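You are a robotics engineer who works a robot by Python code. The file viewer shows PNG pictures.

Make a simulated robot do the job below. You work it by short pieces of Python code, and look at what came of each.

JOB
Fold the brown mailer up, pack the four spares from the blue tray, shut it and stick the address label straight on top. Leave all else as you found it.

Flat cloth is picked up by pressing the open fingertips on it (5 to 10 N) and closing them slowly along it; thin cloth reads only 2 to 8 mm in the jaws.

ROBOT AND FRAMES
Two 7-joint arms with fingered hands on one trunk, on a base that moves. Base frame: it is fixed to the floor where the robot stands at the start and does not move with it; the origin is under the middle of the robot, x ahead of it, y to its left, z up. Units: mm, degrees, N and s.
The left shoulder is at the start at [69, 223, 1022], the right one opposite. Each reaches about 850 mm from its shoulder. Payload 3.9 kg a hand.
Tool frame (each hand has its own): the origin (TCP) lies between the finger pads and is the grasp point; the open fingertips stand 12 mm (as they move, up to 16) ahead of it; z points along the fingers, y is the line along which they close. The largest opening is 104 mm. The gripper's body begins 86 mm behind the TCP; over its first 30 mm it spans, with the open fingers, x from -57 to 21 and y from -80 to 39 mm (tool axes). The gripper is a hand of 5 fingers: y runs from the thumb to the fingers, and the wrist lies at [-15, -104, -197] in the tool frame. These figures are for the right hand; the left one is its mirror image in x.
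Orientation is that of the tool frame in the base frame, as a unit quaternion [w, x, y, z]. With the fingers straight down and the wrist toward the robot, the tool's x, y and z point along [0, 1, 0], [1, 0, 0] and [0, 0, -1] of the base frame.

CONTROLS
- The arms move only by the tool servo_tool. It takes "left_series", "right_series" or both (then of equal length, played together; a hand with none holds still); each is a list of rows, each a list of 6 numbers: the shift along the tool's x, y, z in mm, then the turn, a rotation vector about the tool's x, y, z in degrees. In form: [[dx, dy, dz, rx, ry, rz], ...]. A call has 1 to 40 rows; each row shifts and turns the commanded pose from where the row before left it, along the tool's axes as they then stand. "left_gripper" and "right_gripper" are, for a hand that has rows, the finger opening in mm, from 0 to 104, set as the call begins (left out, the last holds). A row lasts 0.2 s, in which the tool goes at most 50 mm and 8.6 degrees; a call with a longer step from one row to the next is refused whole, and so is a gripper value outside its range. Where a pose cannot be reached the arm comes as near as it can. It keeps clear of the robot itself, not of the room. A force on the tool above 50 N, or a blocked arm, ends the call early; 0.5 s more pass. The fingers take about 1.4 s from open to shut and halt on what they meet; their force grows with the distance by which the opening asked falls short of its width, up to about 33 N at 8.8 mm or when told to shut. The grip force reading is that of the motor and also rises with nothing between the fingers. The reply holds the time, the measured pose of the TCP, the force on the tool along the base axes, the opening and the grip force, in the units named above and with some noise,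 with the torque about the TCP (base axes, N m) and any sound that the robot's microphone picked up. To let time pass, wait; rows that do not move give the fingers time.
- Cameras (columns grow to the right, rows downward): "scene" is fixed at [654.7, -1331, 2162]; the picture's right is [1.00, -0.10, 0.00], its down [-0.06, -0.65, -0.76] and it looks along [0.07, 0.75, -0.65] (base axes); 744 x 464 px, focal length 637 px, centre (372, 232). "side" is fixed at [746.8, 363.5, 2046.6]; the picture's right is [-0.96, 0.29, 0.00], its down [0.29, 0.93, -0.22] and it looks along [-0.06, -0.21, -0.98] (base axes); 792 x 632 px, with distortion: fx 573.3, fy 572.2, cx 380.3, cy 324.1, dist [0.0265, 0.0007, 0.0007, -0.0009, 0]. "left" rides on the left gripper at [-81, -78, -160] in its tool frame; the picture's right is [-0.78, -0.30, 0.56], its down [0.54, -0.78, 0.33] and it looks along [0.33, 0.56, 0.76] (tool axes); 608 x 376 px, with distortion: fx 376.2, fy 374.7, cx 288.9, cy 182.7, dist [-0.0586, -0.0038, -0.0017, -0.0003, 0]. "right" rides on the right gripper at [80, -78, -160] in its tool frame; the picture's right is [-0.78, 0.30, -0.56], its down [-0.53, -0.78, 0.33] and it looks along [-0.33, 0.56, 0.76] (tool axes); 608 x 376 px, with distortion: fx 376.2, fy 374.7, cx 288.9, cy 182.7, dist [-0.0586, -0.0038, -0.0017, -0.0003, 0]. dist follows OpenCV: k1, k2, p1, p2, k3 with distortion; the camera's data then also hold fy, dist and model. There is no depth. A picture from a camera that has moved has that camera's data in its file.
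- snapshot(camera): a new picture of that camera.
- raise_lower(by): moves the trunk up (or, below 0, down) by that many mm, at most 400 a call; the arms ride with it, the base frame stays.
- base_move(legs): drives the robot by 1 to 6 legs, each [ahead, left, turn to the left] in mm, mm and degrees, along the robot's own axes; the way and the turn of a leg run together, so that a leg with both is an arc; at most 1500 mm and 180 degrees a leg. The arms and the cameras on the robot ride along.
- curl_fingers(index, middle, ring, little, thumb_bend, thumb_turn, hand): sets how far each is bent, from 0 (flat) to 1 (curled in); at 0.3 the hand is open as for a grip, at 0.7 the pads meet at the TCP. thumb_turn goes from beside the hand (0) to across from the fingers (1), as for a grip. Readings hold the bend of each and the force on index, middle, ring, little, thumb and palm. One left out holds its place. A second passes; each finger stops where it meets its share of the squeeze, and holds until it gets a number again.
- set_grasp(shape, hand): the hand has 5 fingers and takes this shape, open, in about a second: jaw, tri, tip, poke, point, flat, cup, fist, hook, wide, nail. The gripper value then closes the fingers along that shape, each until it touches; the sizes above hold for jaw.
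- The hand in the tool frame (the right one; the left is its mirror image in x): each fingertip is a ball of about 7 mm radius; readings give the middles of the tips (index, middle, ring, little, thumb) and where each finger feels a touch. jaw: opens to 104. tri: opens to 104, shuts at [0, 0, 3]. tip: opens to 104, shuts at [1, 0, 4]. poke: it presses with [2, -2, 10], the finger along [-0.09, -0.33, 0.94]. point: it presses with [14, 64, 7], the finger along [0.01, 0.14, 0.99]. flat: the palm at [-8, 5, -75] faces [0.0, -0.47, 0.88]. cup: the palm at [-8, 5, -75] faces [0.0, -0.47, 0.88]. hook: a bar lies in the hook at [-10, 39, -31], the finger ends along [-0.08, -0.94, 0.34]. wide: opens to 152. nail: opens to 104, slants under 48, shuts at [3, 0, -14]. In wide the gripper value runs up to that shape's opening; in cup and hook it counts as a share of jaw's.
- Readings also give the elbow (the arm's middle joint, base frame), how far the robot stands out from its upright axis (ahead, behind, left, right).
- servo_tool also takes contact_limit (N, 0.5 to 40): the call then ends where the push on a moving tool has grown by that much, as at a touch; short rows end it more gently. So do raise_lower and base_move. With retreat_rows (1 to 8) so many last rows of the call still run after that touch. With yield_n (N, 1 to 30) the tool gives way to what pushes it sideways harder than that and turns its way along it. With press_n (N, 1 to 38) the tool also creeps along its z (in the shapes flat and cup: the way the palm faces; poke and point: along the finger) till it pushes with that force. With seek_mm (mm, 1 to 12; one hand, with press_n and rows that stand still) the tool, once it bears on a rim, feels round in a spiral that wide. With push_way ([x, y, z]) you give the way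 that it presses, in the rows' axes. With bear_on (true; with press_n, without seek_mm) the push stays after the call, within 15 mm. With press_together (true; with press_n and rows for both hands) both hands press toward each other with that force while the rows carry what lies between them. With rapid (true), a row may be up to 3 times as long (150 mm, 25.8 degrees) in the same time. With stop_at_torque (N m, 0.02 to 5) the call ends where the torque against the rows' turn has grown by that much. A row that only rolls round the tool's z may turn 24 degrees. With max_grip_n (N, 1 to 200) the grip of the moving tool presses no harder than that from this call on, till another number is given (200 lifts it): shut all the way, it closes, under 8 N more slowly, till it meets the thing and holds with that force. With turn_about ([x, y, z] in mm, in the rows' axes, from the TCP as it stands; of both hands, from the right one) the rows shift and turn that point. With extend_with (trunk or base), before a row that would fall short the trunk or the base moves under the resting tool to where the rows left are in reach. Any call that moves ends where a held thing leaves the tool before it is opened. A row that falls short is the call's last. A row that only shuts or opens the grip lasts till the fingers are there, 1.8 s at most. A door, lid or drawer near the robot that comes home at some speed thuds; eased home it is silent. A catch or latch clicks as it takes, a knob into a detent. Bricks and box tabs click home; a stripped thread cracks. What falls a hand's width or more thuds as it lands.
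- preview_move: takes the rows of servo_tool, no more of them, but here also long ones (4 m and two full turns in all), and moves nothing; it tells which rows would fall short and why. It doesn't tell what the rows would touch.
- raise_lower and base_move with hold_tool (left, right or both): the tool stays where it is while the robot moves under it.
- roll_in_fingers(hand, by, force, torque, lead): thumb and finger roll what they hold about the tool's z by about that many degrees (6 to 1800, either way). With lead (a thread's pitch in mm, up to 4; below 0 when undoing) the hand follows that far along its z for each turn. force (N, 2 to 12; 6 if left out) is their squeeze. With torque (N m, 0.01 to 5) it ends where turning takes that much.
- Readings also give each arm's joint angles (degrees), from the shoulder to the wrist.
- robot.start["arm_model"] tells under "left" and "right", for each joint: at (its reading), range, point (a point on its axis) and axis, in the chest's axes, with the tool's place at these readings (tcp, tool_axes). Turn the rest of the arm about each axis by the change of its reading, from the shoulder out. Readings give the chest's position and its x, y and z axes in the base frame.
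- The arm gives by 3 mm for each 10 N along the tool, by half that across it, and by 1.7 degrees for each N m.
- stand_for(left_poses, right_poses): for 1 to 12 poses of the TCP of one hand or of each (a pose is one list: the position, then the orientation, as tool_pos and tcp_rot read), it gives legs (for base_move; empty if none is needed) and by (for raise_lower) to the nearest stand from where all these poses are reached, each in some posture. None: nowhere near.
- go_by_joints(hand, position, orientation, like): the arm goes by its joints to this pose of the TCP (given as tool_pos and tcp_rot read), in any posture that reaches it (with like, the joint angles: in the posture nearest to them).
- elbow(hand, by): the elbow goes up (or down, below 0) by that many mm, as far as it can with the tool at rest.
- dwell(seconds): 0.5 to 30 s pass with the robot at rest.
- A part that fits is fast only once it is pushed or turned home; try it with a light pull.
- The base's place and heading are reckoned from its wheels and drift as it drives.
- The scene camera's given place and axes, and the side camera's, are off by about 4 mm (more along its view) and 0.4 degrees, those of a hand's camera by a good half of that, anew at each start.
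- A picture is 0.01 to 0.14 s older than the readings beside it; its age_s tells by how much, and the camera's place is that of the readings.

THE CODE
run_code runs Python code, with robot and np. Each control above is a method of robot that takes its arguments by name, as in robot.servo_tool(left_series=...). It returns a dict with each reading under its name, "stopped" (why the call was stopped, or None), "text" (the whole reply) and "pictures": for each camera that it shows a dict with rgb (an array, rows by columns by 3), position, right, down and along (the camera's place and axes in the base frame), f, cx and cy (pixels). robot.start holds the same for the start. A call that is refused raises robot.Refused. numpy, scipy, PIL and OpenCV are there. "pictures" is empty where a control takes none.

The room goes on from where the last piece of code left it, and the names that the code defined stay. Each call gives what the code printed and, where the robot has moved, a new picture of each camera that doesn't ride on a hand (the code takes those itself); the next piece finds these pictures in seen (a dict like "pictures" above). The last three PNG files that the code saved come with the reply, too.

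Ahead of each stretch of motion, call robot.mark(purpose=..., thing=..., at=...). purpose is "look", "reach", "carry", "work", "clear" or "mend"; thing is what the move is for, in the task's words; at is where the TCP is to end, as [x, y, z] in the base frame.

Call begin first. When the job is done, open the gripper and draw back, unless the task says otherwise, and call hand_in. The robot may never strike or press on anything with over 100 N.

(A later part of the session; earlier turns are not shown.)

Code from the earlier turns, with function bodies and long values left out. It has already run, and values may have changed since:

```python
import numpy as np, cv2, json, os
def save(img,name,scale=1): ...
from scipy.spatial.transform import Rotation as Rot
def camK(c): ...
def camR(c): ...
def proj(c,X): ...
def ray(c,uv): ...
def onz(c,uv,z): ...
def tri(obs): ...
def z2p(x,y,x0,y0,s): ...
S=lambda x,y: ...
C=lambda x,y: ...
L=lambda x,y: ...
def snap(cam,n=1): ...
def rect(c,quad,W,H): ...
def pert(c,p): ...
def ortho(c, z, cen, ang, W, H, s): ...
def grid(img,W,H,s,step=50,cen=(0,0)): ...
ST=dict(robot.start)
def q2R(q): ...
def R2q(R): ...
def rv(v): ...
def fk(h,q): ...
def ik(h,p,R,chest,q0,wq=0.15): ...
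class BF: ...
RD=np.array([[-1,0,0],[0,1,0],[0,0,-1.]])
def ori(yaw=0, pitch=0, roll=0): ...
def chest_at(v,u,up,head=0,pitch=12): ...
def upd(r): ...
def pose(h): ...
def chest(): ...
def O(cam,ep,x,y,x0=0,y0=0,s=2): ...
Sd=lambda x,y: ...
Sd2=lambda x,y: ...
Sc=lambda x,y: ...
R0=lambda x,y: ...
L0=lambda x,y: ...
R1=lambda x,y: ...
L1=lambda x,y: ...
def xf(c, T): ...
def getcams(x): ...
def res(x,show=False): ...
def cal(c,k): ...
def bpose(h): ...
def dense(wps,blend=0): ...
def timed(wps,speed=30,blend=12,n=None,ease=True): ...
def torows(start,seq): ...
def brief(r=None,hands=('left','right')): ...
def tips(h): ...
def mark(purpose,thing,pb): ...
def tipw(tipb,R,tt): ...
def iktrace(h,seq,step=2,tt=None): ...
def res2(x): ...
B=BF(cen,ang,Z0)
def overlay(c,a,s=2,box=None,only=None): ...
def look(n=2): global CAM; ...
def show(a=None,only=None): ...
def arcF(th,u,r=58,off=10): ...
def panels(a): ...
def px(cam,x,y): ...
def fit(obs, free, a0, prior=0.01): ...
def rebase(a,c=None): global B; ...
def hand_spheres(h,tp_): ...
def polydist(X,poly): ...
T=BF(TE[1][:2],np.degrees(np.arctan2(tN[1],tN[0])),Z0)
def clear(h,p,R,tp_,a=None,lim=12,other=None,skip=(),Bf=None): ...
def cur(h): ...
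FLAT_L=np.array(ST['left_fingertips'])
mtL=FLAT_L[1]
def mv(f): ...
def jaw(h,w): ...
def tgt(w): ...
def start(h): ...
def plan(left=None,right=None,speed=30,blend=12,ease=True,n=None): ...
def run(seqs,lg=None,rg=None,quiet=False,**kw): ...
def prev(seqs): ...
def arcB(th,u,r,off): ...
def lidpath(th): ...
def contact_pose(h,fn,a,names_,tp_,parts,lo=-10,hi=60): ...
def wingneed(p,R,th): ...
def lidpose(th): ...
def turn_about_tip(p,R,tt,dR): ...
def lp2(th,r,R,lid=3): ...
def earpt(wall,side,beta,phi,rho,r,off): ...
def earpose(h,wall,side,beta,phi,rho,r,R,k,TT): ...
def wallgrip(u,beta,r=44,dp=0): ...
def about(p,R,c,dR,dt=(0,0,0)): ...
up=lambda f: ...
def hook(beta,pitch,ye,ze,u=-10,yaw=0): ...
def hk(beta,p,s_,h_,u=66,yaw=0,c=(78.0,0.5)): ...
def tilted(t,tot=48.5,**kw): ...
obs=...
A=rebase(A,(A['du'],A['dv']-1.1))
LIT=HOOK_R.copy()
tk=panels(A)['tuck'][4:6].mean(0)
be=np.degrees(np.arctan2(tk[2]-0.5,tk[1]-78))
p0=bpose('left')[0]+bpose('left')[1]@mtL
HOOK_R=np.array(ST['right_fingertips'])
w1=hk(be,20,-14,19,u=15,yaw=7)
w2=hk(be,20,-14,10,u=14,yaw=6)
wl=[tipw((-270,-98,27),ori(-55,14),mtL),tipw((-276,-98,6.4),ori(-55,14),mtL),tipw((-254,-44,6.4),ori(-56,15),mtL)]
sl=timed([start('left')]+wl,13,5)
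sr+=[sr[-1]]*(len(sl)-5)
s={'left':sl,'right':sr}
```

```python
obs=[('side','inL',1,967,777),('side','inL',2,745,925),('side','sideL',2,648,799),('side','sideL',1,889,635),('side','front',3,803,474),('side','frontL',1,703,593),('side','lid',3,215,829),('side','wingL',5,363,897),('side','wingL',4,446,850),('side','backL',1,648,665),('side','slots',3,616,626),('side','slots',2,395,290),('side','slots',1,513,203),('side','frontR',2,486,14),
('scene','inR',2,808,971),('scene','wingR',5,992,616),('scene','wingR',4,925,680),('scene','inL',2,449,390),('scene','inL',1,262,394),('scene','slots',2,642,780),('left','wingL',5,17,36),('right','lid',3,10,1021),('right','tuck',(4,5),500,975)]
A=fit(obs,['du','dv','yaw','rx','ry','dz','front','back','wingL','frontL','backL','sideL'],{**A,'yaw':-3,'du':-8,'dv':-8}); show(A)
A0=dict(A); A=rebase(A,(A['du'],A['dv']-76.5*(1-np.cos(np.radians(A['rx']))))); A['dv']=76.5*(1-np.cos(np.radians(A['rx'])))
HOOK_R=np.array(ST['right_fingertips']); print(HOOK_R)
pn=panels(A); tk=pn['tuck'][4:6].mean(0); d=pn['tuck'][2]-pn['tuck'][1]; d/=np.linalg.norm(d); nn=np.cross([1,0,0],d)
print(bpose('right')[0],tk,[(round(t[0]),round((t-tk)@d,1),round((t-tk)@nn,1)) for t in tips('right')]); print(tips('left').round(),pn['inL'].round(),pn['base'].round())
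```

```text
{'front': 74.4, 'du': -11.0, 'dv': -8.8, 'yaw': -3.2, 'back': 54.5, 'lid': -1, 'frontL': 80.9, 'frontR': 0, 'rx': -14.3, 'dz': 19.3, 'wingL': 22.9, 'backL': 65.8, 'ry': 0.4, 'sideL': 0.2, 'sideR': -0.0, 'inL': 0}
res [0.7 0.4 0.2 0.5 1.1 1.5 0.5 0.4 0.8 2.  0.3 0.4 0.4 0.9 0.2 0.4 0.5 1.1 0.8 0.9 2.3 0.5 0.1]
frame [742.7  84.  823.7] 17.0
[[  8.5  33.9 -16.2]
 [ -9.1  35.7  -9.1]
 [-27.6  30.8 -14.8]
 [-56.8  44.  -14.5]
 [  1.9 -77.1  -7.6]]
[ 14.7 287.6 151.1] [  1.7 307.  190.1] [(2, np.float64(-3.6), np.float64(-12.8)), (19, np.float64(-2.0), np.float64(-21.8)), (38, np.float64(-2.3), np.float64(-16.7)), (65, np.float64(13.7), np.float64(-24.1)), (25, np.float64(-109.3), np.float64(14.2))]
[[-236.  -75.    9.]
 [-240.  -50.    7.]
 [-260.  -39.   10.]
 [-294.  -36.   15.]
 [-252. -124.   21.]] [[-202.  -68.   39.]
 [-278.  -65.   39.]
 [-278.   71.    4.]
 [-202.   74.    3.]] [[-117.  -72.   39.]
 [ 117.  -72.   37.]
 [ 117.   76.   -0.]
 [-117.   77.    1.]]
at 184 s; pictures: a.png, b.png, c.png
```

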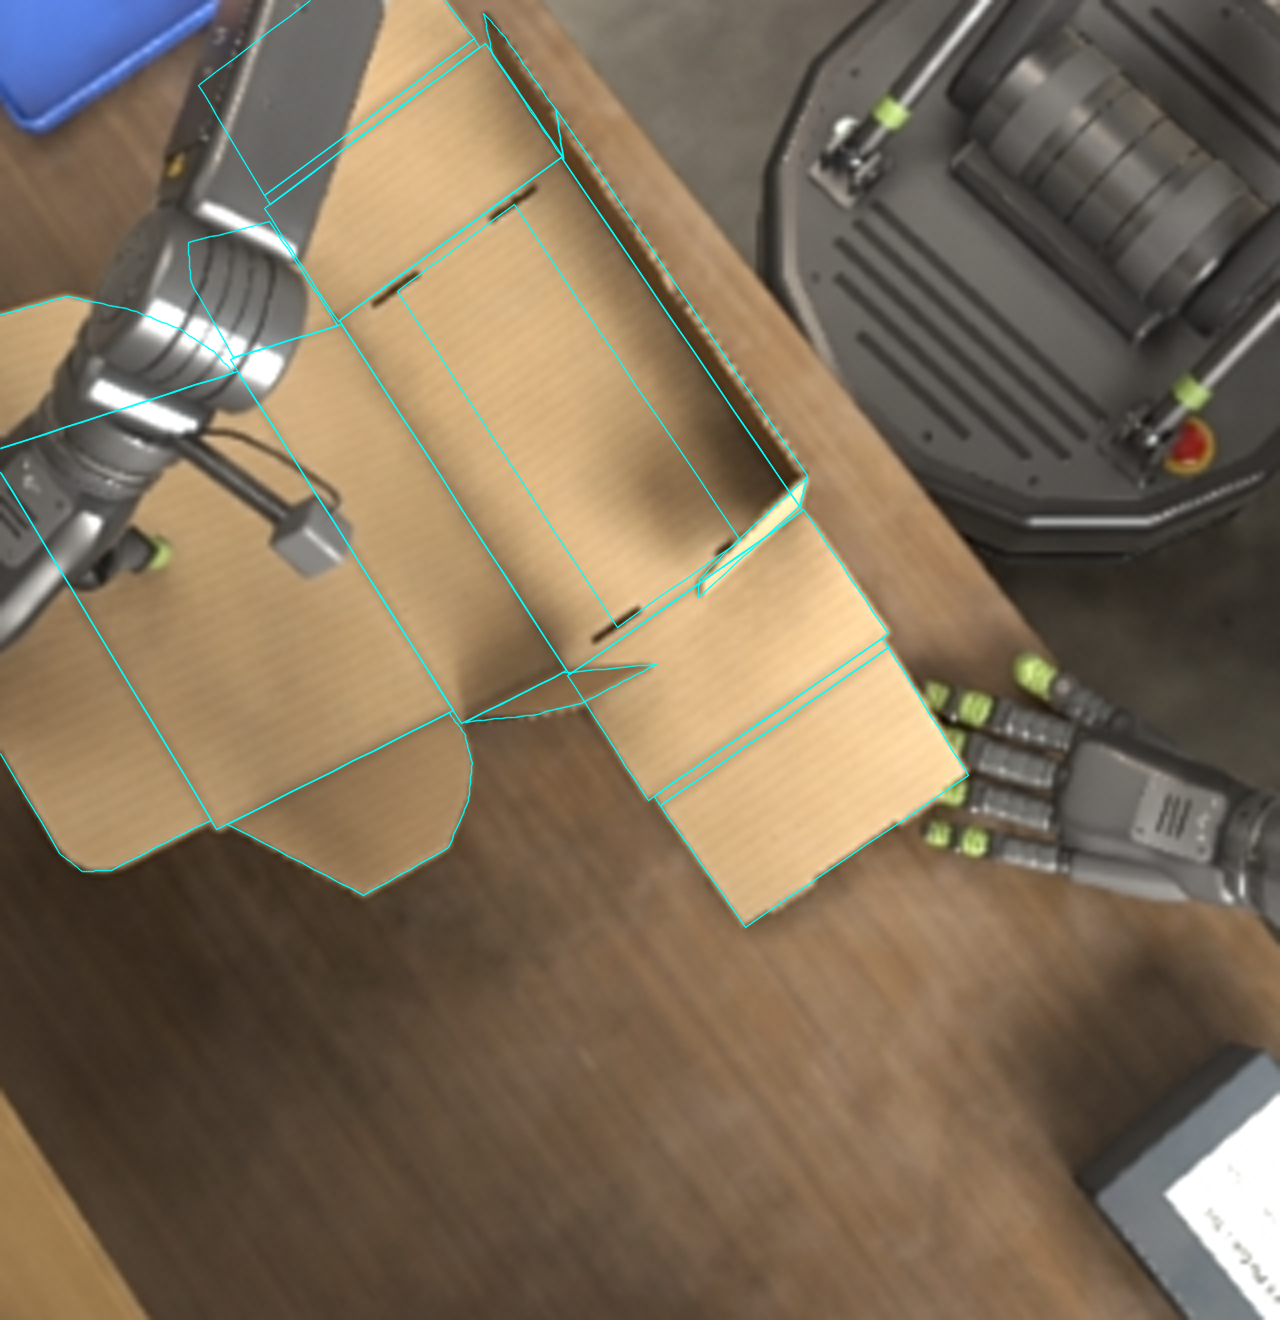

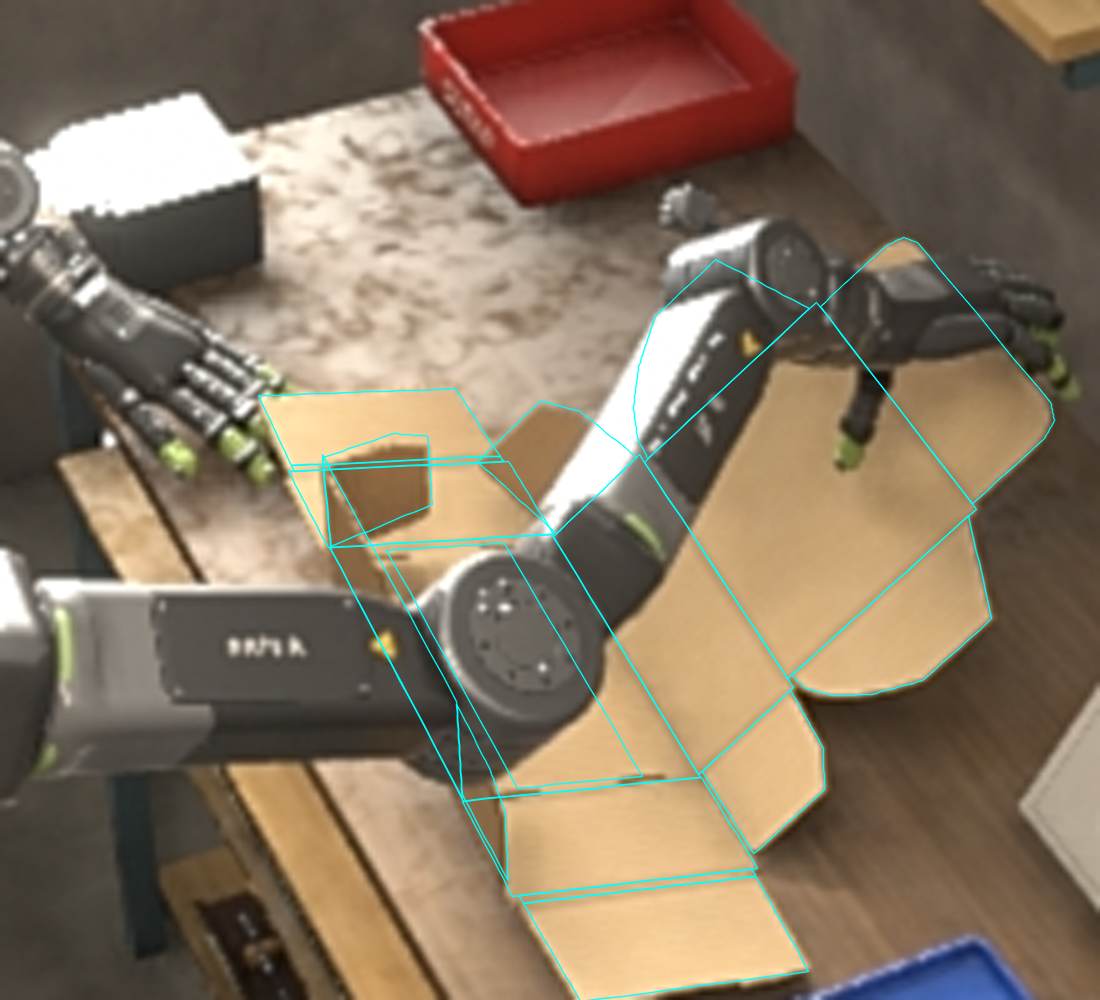

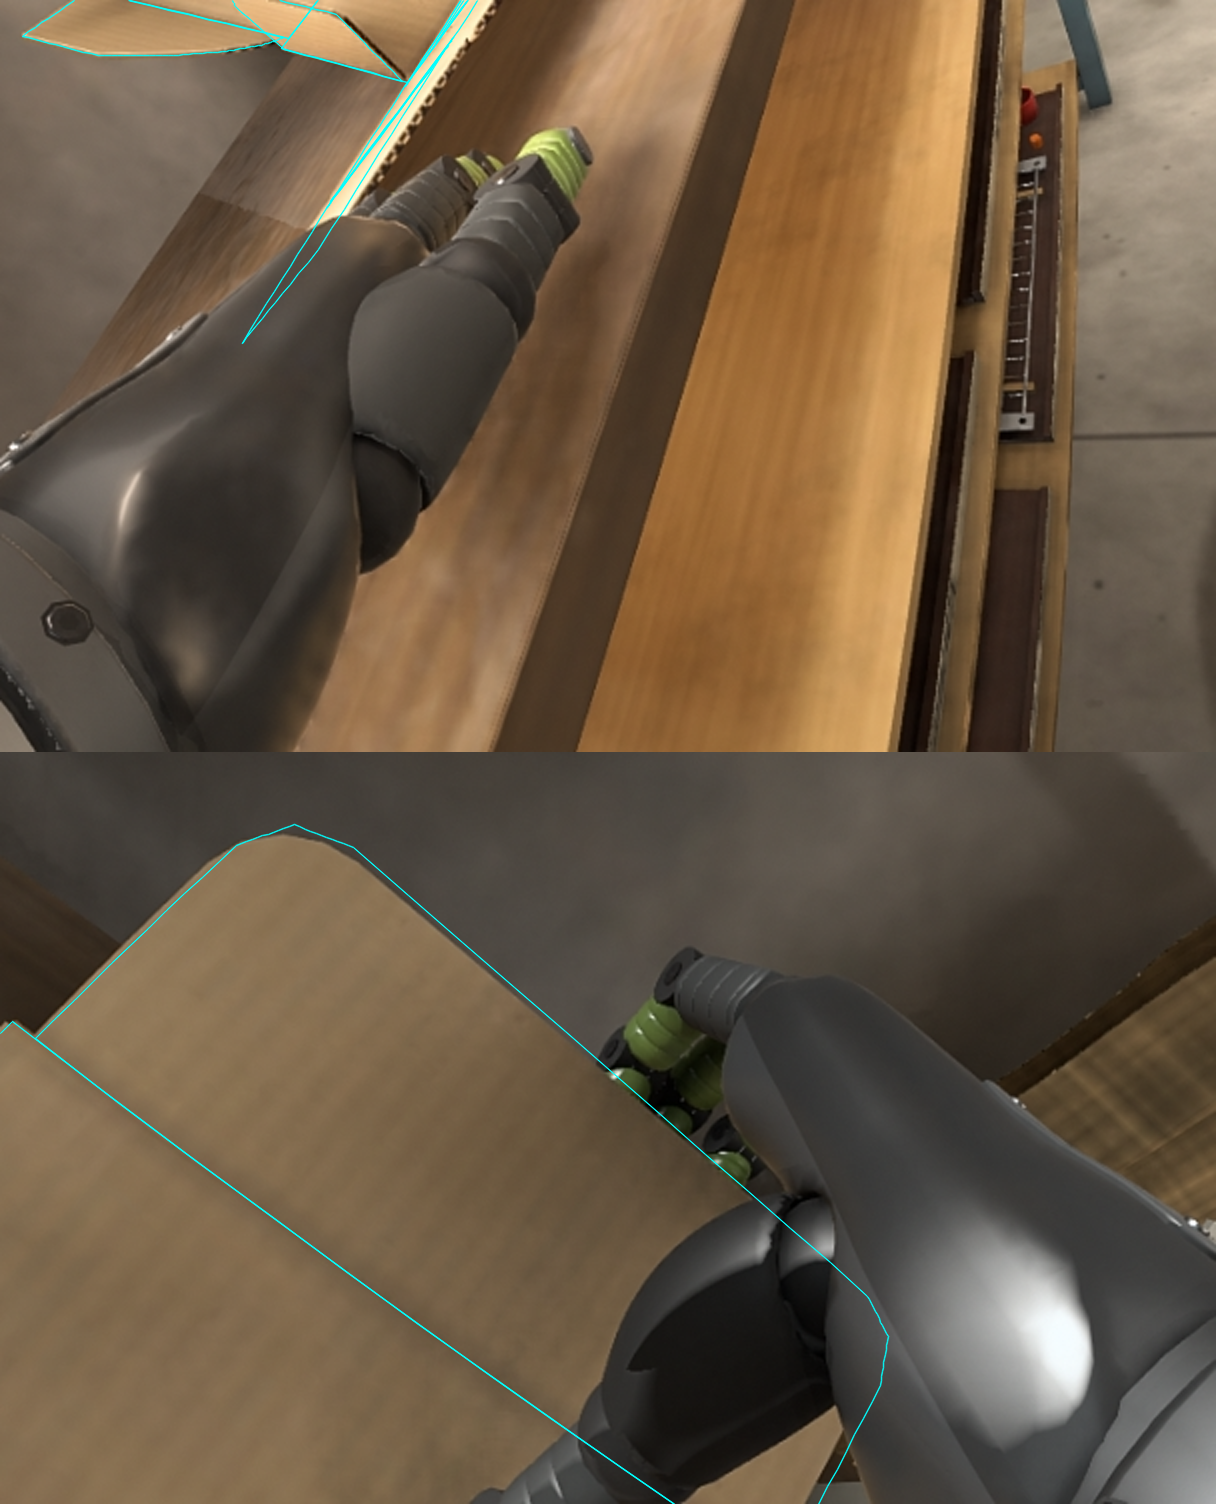

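```python
be=np.degrees(np.arctan2(tk[2]-0.5,tk[1]-78)); print(be)
wr=[hk(be,20,-11,13.5,u=13,yaw=8)]+[hk(b_,20-(b_-40)*0.45,-12-(b_-40)*0.1,12-(b_-40)*0.13,u=12-(b_-40)*0.35,yaw=7-(b_-40)*0.14) for b_ in(45,52,59,66)]
s={'right':timed([start('right')]+wr,14,3)}
if prev(s):
    mark('work','back wall and lid',wr[-1][0])
    r=run(s); brief(None,['left']); look(2); A={**A,'rx':-4,'dz':5,'dv':0,'back':69,'lid':1,'sideL':9,'inL':3}; show(A)
```

```text
39.6284982601018
every row is in reach
  # left_touch: [-, [12.7, 87.2, -52.5], -, -, -]
  # right joints allow a turn about the tool's z of: [80.0, -100.0]
right p [  3.6 174.5 235.3] F [1.1 0.3 0.2] w 95.5 ff [0.1, 0.1, 0.0, 0.1, 0.0, 0.1] q [ 73.  16. -53.  80.  26. -89.  51.]
left p [-311.4 -117.9  -39.3] F [ 0.8 -0.  -0.5] w 0.0 ff [0.0, 0.3, 0.1, 0.1, 0.0, 0.0] q [  7.  32.   2.  91.  79. -75. -69.]
at 187 s; pictures: scene, side, a.png, b.png, c.png
```

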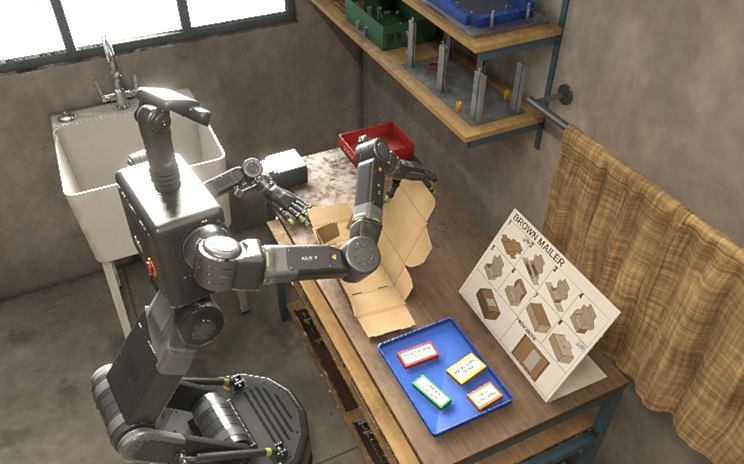

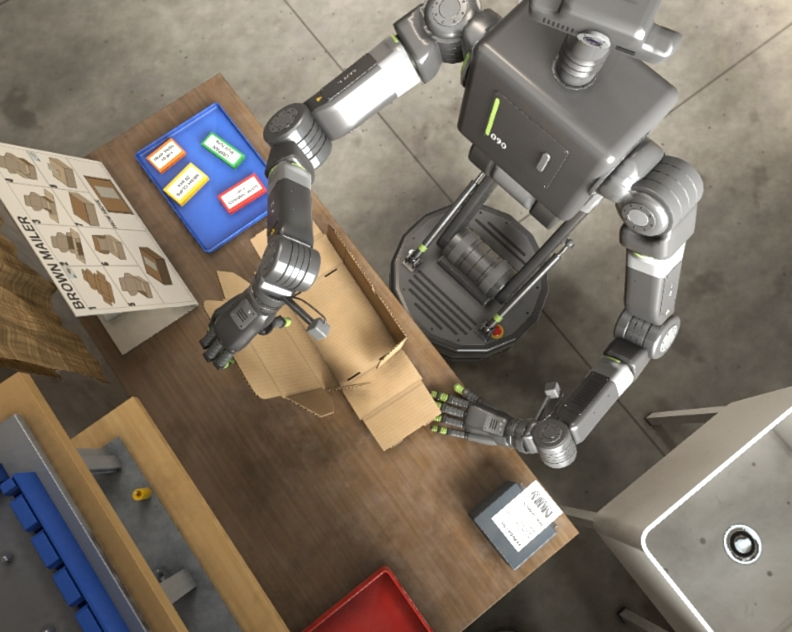

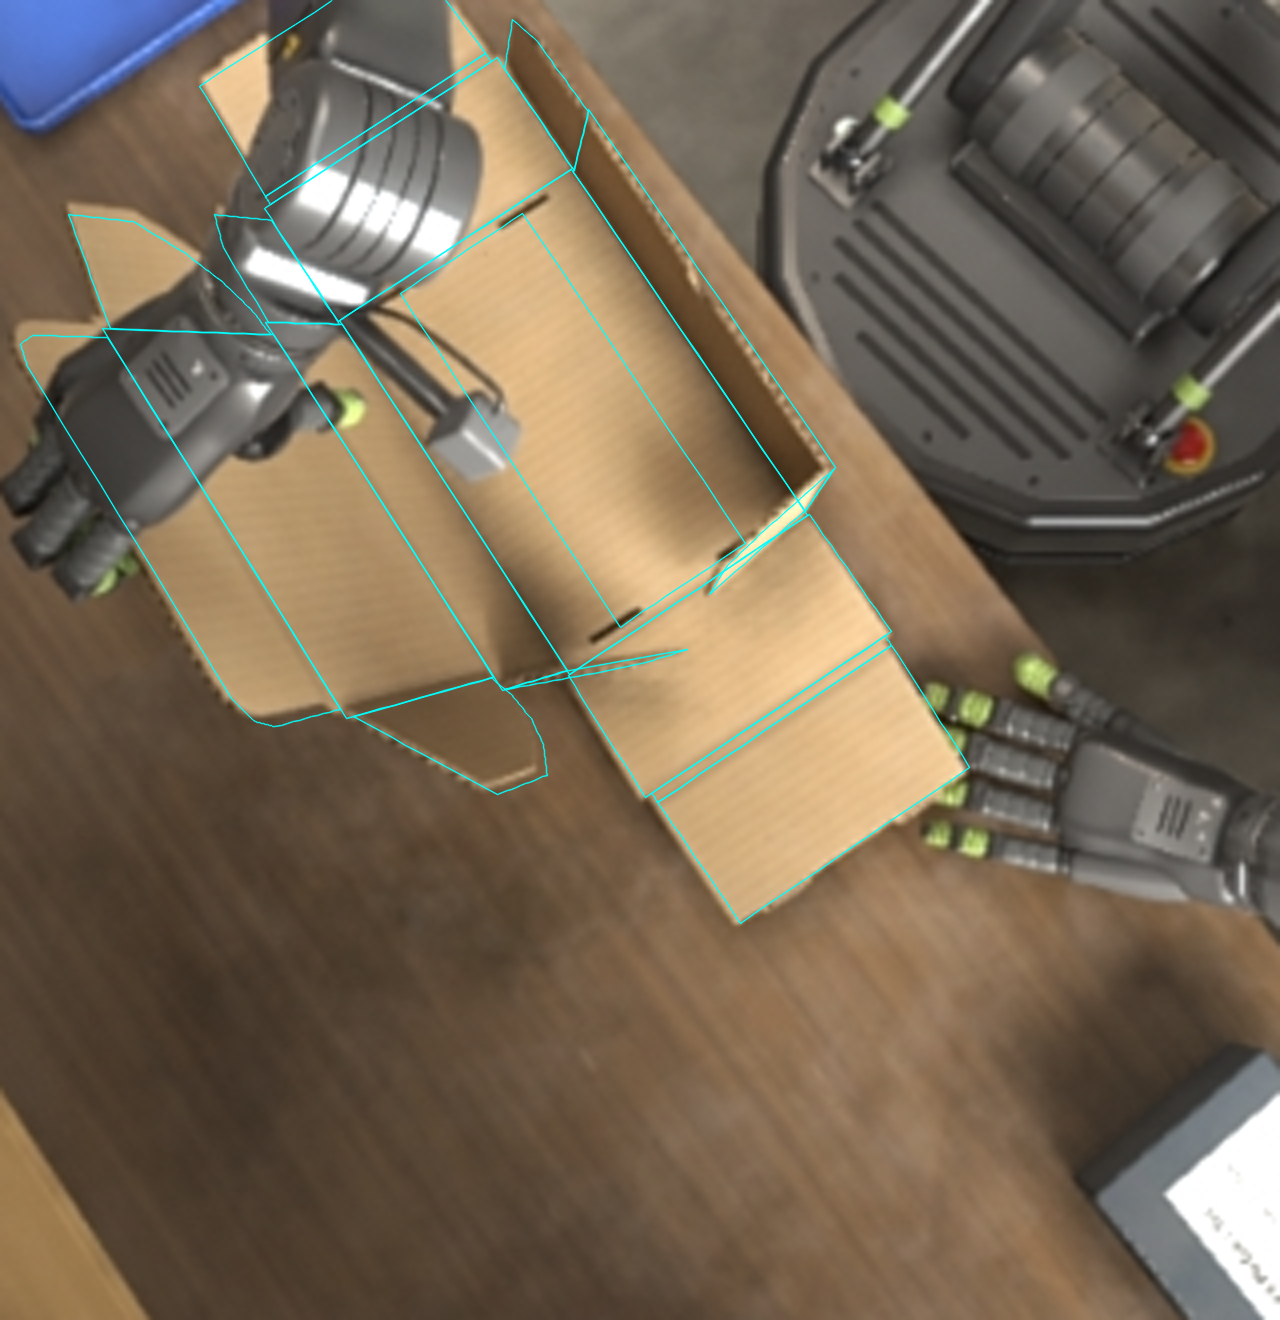

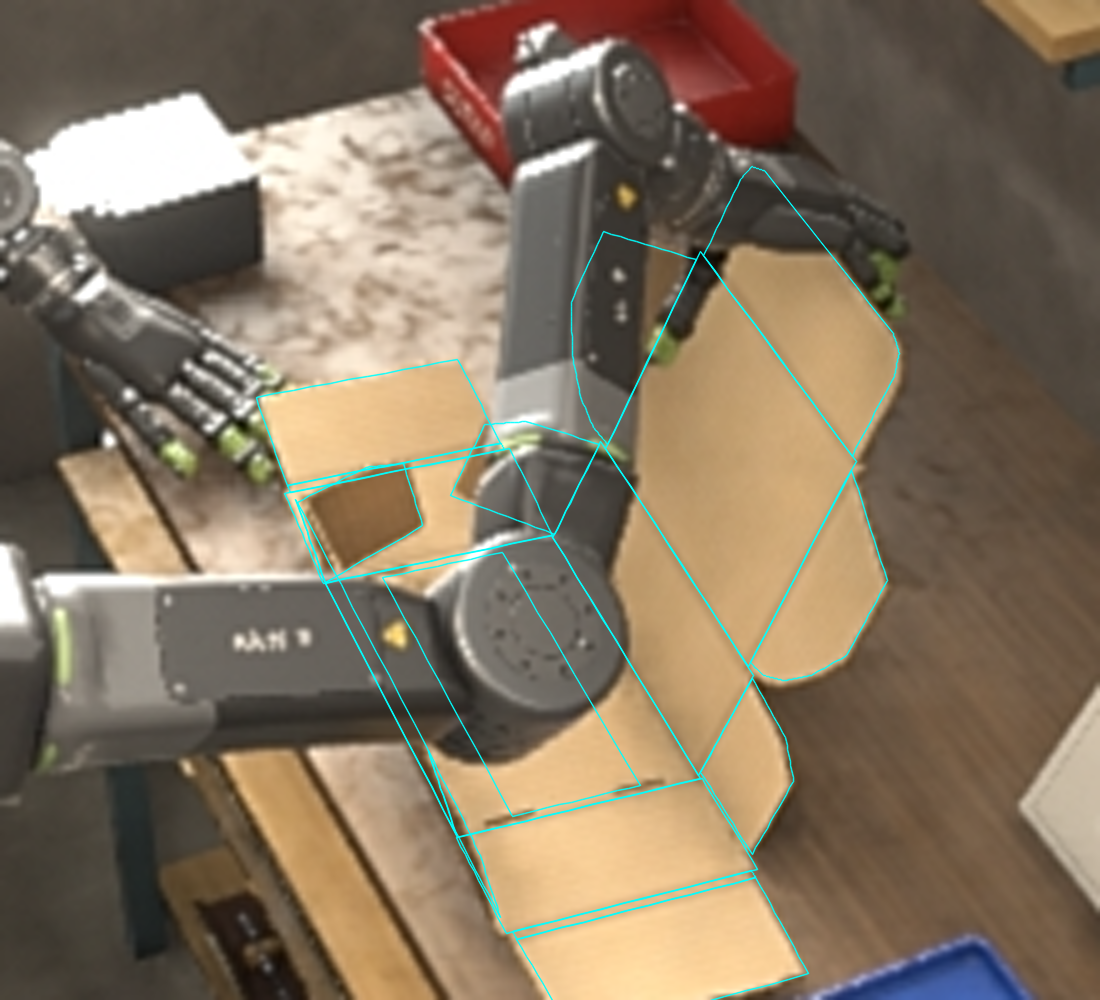

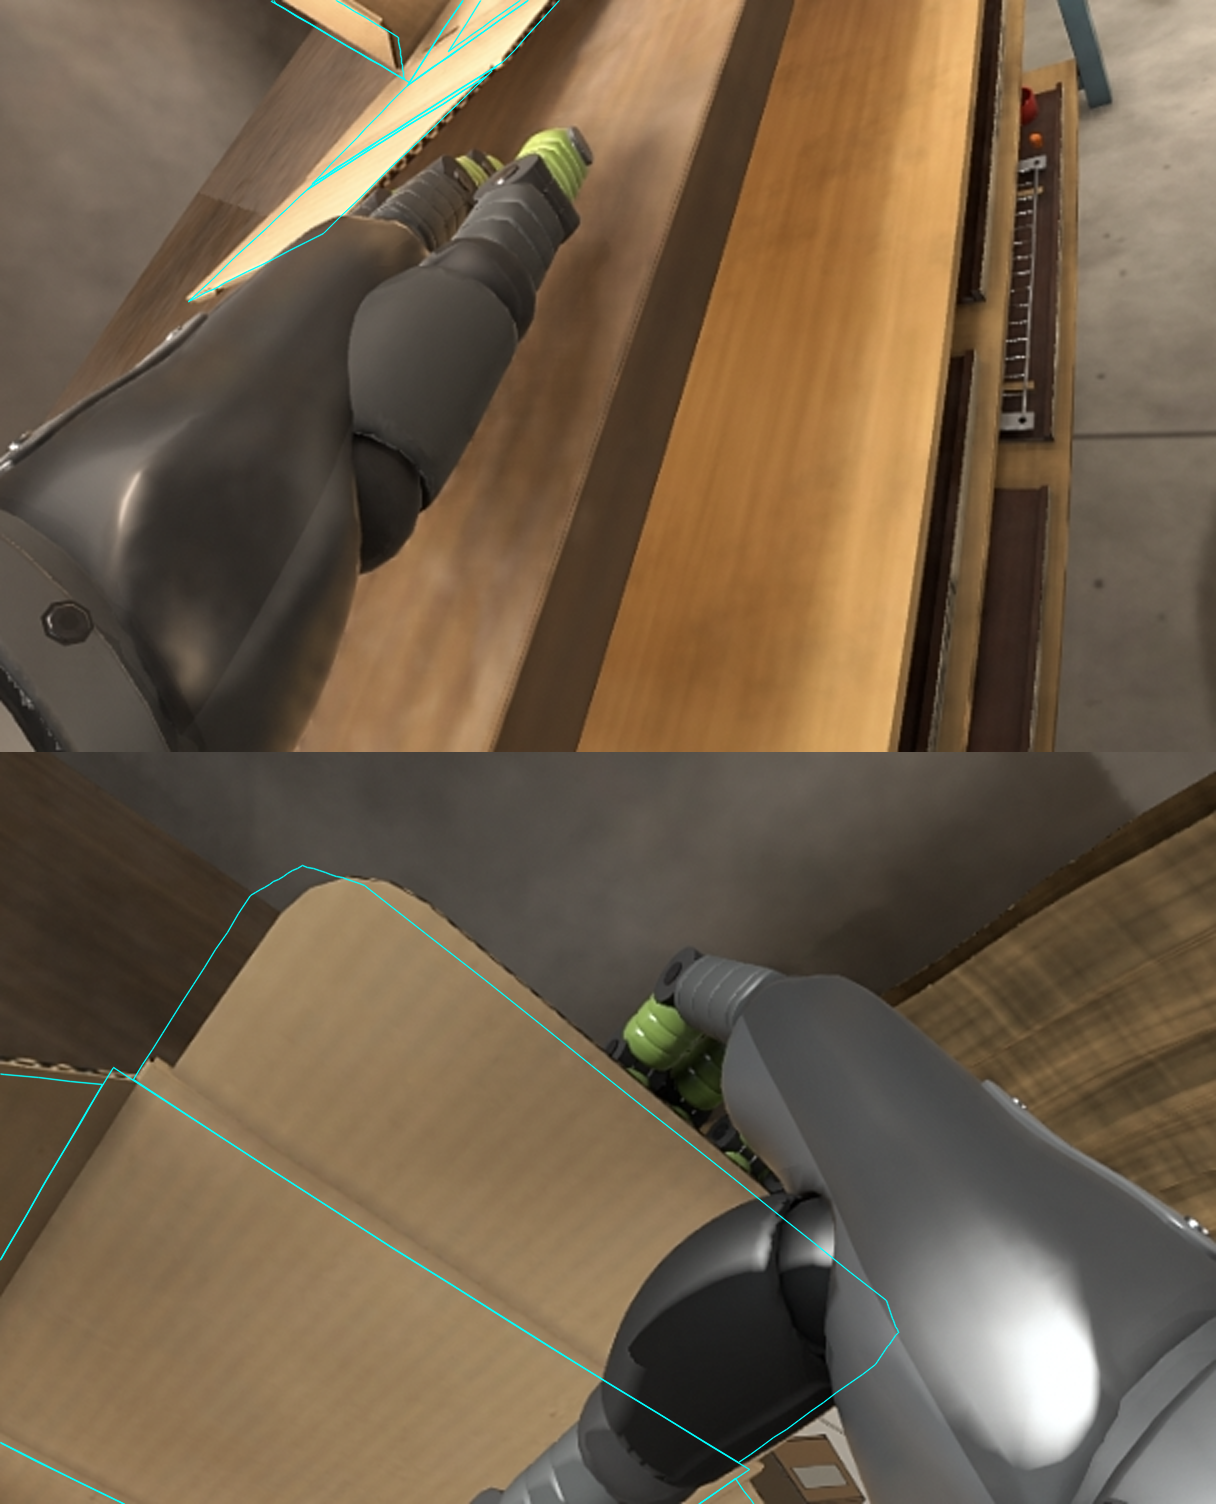

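```python
bb=np.radians(80); Pp=np.array([0,76.5+262*np.cos(bb)+5,262*np.sin(bb)]); Rp=ori(0,-12)
wr=[hk(70,2,-18,8,u=2,yaw=2),(Pp,Rp)]
s={'right':timed([start('right')]+wr,14,3)}
for p,R in s['right']:
    t=p+R@HOOK_R[2]; print(np.round(p),np.round(t),np.hypot(t[1]-78,t[2]).round(1))
if prev(s):
    mark('work','back wall and lid',Pp)
    r=run(s)
    r=upd(robot.curl_fingers(hand='right',index=.8,middle=.8,ring=.8,little=.6,thumb_bend=.8,thumb_turn=1.0)); brief(r,['right']); print(np.array(ST['right_fingertips']),ST['right_bend'])
    look(2); A={**A,'rx':0,'dz':1,'back':79,'lid':2,'sideL':12,'inL':4}; show(A)
```

```text
[  4. 172. 237.] [ 30. 202. 255.] 283.6
[  4. 165. 239.] [ 30. 196. 257.] 282.5
[  3. 157. 242.] [ 30. 188. 259.] 281.2
[  3. 150. 245.] [ 30. 182. 260.] 280.4
[  3. 146. 248.] [ 29. 178. 262.] 280.0
[  2. 141. 250.] [ 29. 174. 263.] 279.6
[  1. 137. 253.] [ 28. 169. 264.] 279.2
[  1. 132. 255.] [ 28. 165. 265.] 278.8
[  0. 129. 257.] [ 28. 162. 266.] 278.6
[  0. 127. 258.] [ 28. 160. 266.] 278.5
every row is in reach
  # left_touch: [-, [11.6, 87.6, -48.5], -, -, -]
  # right joints allow a turn about the tool's z of: [60.0, -90.0]
right p [  0.  125.5 256.5] F [ 0.9 -0.4 -0.4] w 95.5 ff [0.0, 0.1, 0.3, 0.0, 0.0, 0.0] q [  82.   13.  -54.   70.   45. -104.   52.]
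  # left_mean force: [0.0, 0.2, -0.35]
  # right_mean force: [0.16, -0.26, -0.03]
  # right_touch: [[9.4, 4.6, -3.5], [-7.8, 0.9, -2.3], [-21.7, -4.5, -8.1], -, [1.1, 1.4, 0.9]]
right p [  0.1 125.3 256.4] F [ 0.1 -0.6  0.2] w 0.8 ff [6.9, 5.7, 2.8, 0.0, 15.6, 0.1] q [  82.   13.  -54.   70.   45. -104.   52.]
[[  7.4   9.5  -5.2]
 [-12.9   5.2  -6.7]
 [-25.9   1.3 -11.5]
 [-48.4  24.2 -12. ]
 [  3.1  -3.8   0.9]] [0.72, 0.74, 0.75, 0.57, 0.75, 1.0]
at 191 s; pictures: scene, side, a.png, b.png, c.png
```

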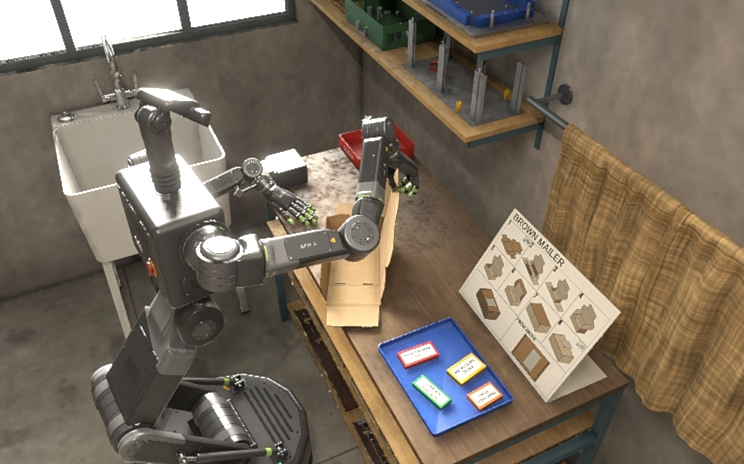

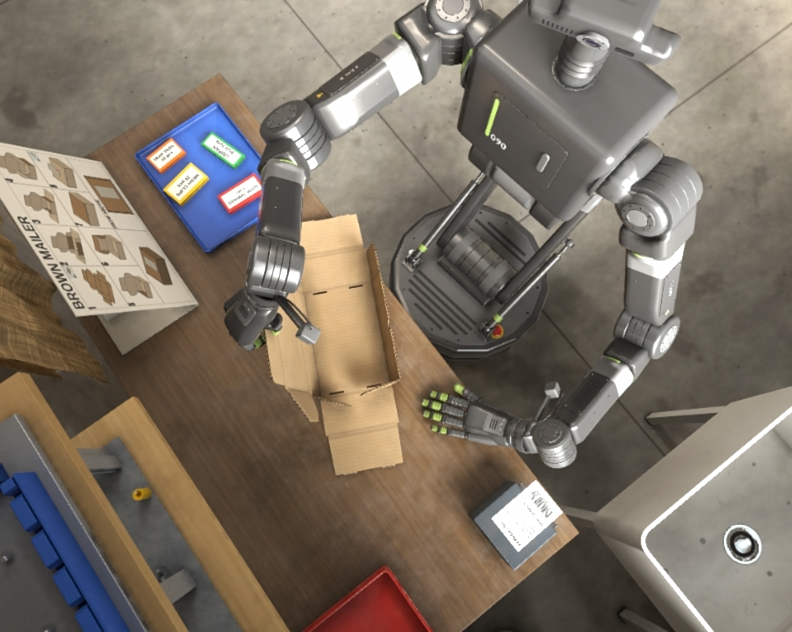

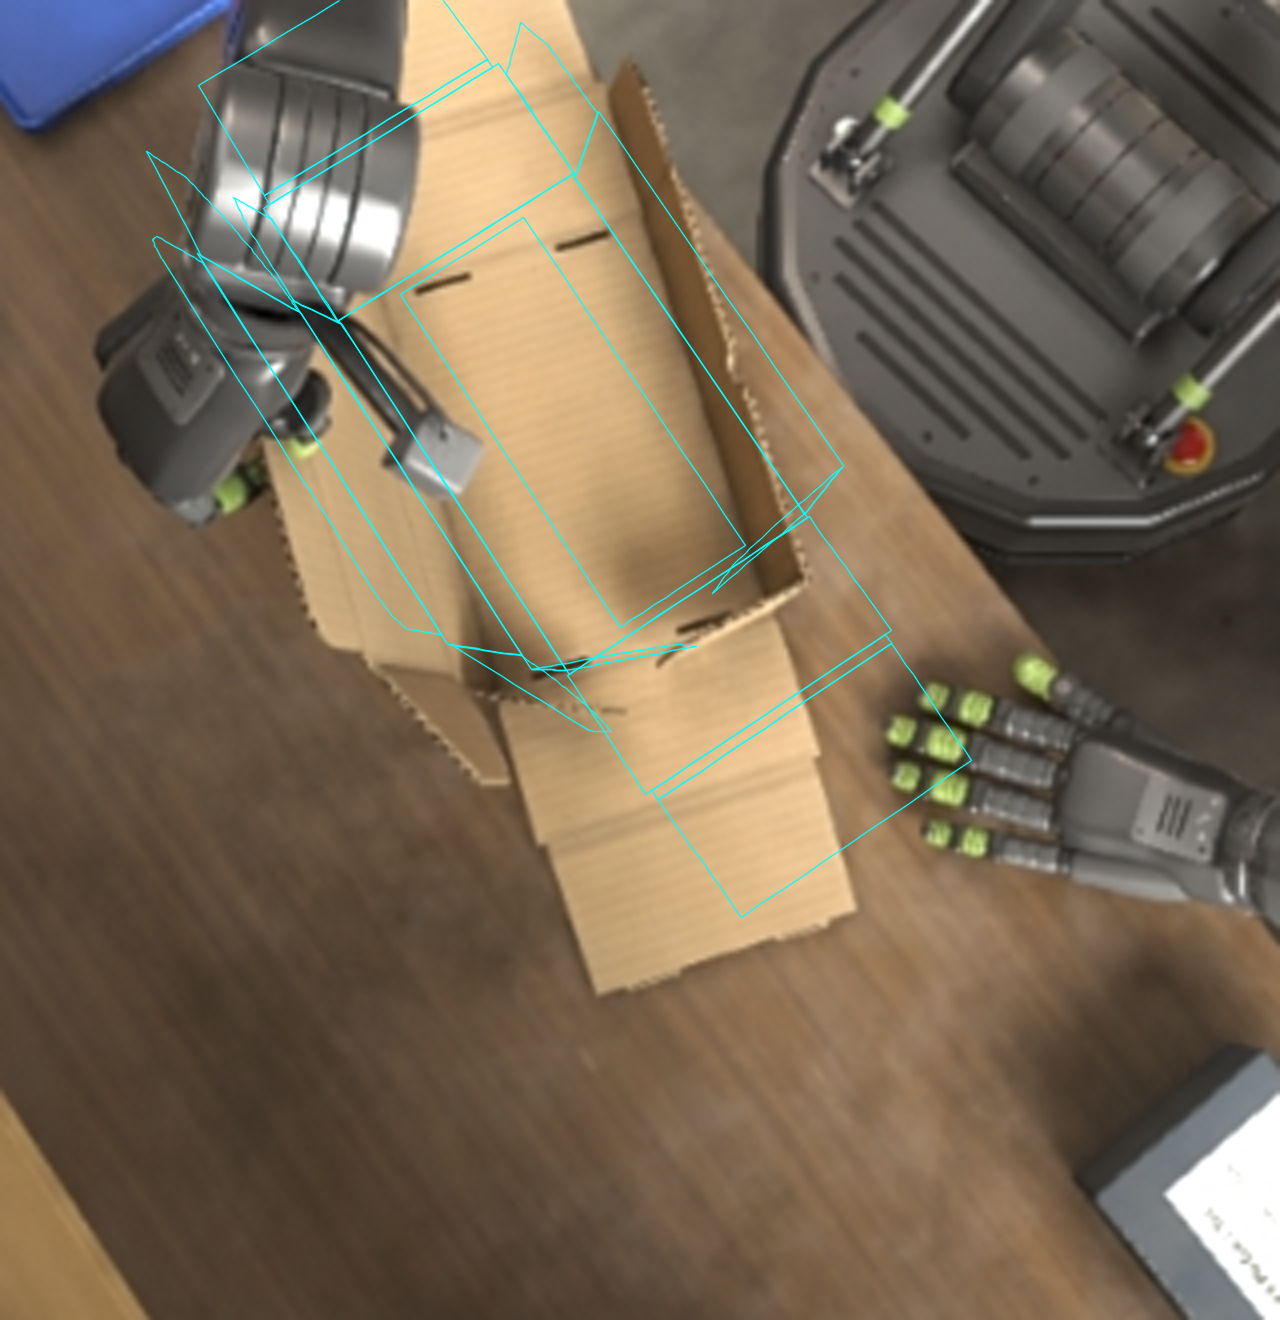

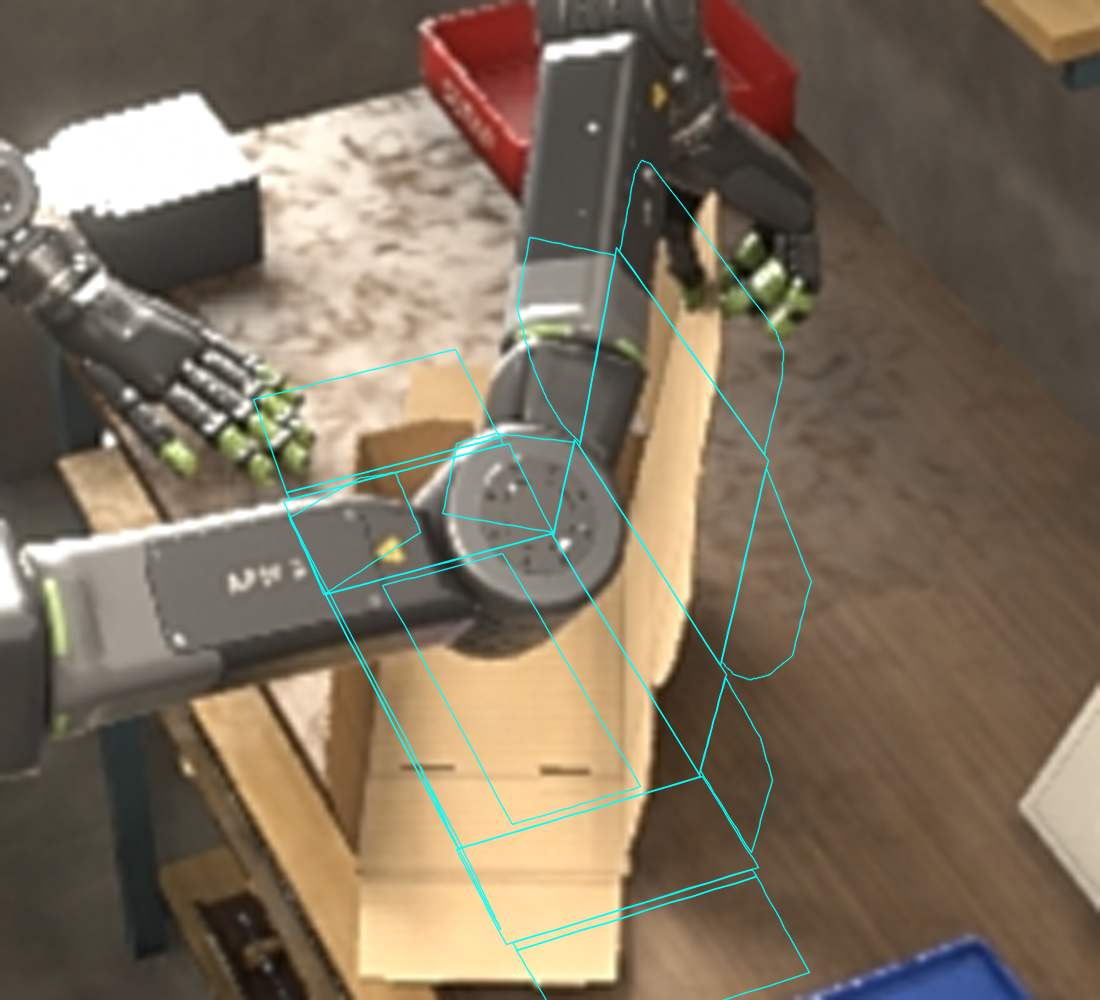

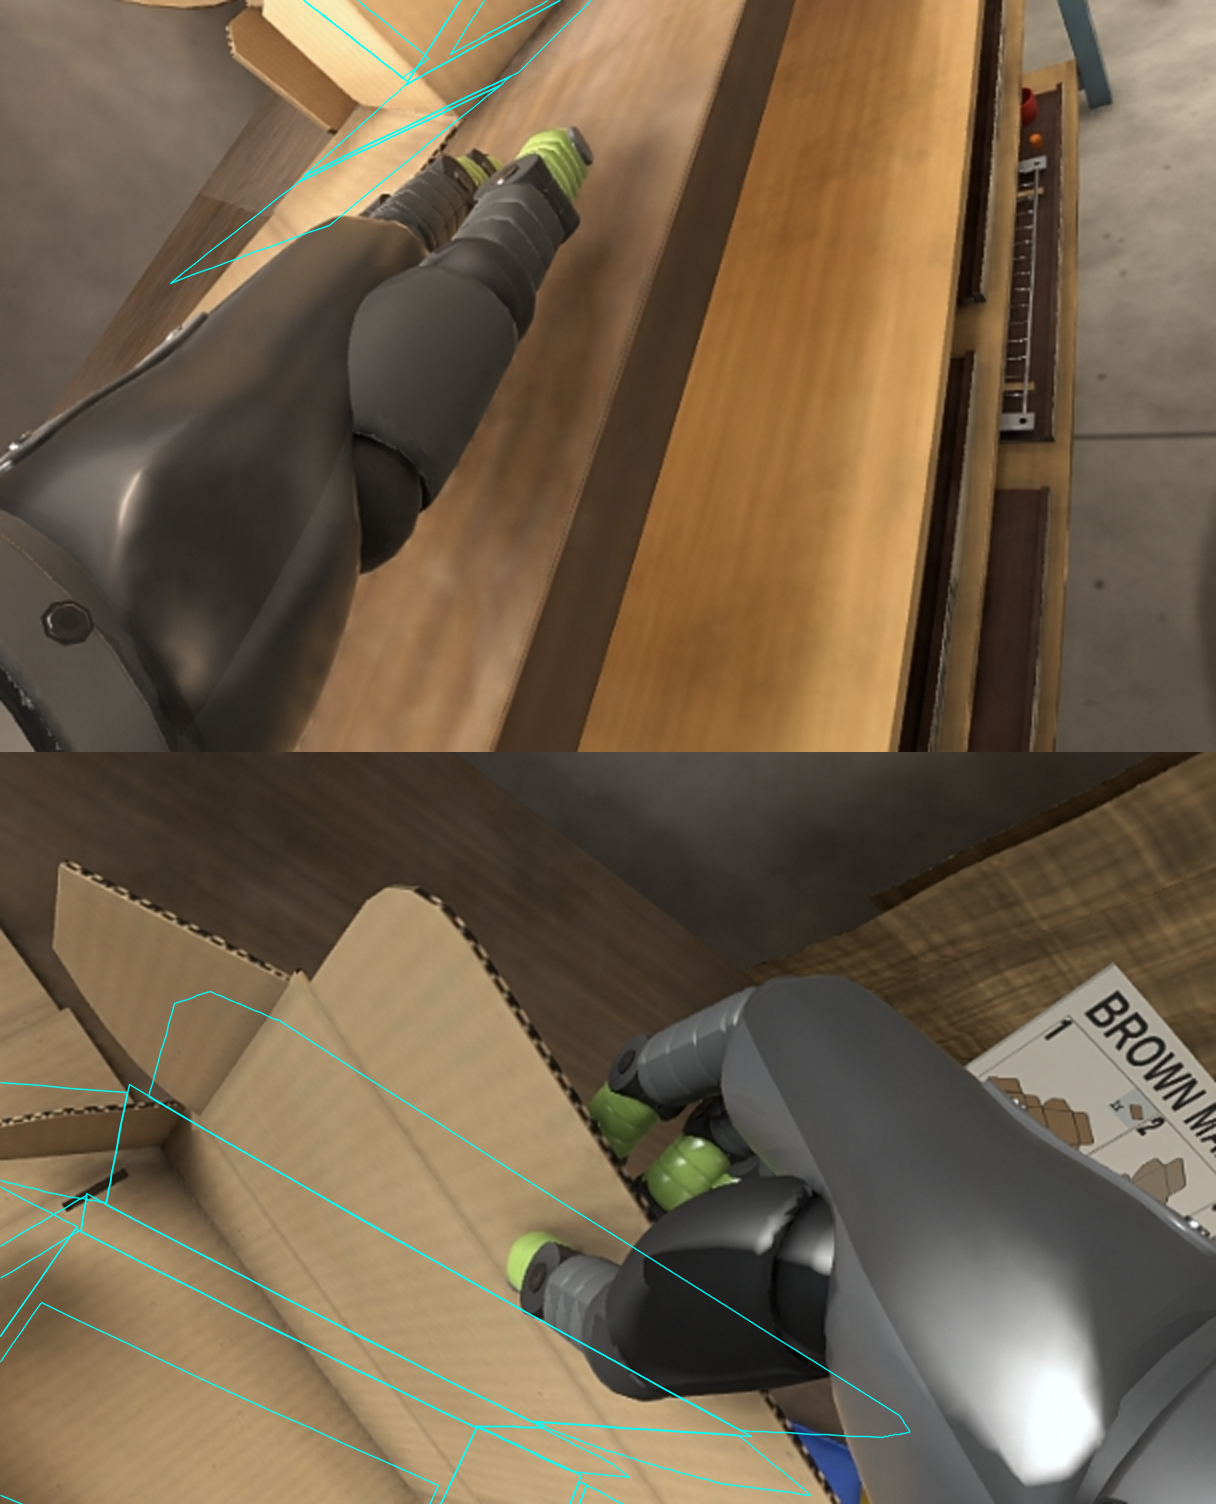

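```python
obs=[('side','inL',1,857,909),('side','inL',2,596,996),('side','sideL',2,536,846),('side','sideL',1,820,754),('side','front',3,806,582),('side','frontL',1,657,664),('side','lid',3,365,660),('side','wingL',5,480,783),('side','backL',1,624,711),('side','slots',0,703,623),('side','slots',2,443,283),('side','slots',1,581,241),('side','frontR',2,630,58),
('scene','inR',2,615,984),('scene','inR',1,358,979),('scene','slots',2,565,771),('scene','slots',1,427,768),('right','lid',3,299,971),('right','wingL',5,62,862),('right','wingL',4,52,945),('right','slots',3,95,1191),('right','sideL',2,68,1007)]
A=fit(obs,['du','dv','yaw','rx','ry','dz','front','back','lid','wingL','frontL','backL','sideL'],{**A,'yaw':-16,'du':-20,'dv':-10,'sideL':0,'inL':0}); show(A)
A=rebase(A); print(T.l(B.o),bpose('right')[0],tips('right').round(),np.round(Rot.from_matrix(bpose('right')[1]@RD.T).as_euler('ZYX',degrees=True),1))
pn=panels(A); print(pn['tuck'].round(),pn['base'].round(1), T.l(B.w(tips('left'))).round())
```

```text
{'front': 74.2, 'du': -20.0, 'dv': 10.7, 'yaw': -17.1, 'back': 76.3, 'lid': 8.0, 'frontL': 82.4, 'frontR': 0, 'rx': -3.0, 'dz': 15.7, 'wingL': 13.2, 'backL': 68.0, 'ry': -0.3, 'sideL': 15.2, 'sideR': -0.0, 'inL': 0}
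res [ 2.7  5.4  3.1  1.5  1.1  2.2  7.1 13.6  1.3  1.4  0.8  1.7  1.6 12.6 12.5  5.9  5.9  3.8  3.2  1.  15.1 23. ]
frame [747.  106.3 823.7] -0.1
[614.2 142.    0. ] [-14.5 115.4 256.4] [[-25. 123. 260.]
 [ -4. 125. 262.]
 [  9. 127. 267.]
 [ 24. 155. 263.]
 [-16. 111. 256.]] [ 17.2  -0.1 -11.9]
[[-103.  121.  233.]
 [ 101.  121.  234.]
 [ 101.  130.  288.]
 [  95.  131.  300.]
 [  83.  132.  305.]
 [ -87.  132.  304.]
 [ -99.  131.  299.]
 [-103.  129.  287.]] [[-117.5  -76.4   19.1]
 [ 117.5  -76.4   20.3]
 [ 117.5   76.4   12.3]
 [-117.5   76.4   11.1]] [[394.  68.   9.]
 [392.  93.   9.]
 [371. 105.   9.]
 [338. 110.  15.]
 [375.  20.  21.]]
at 191 s; pictures: a.png, b.png, c.png
```

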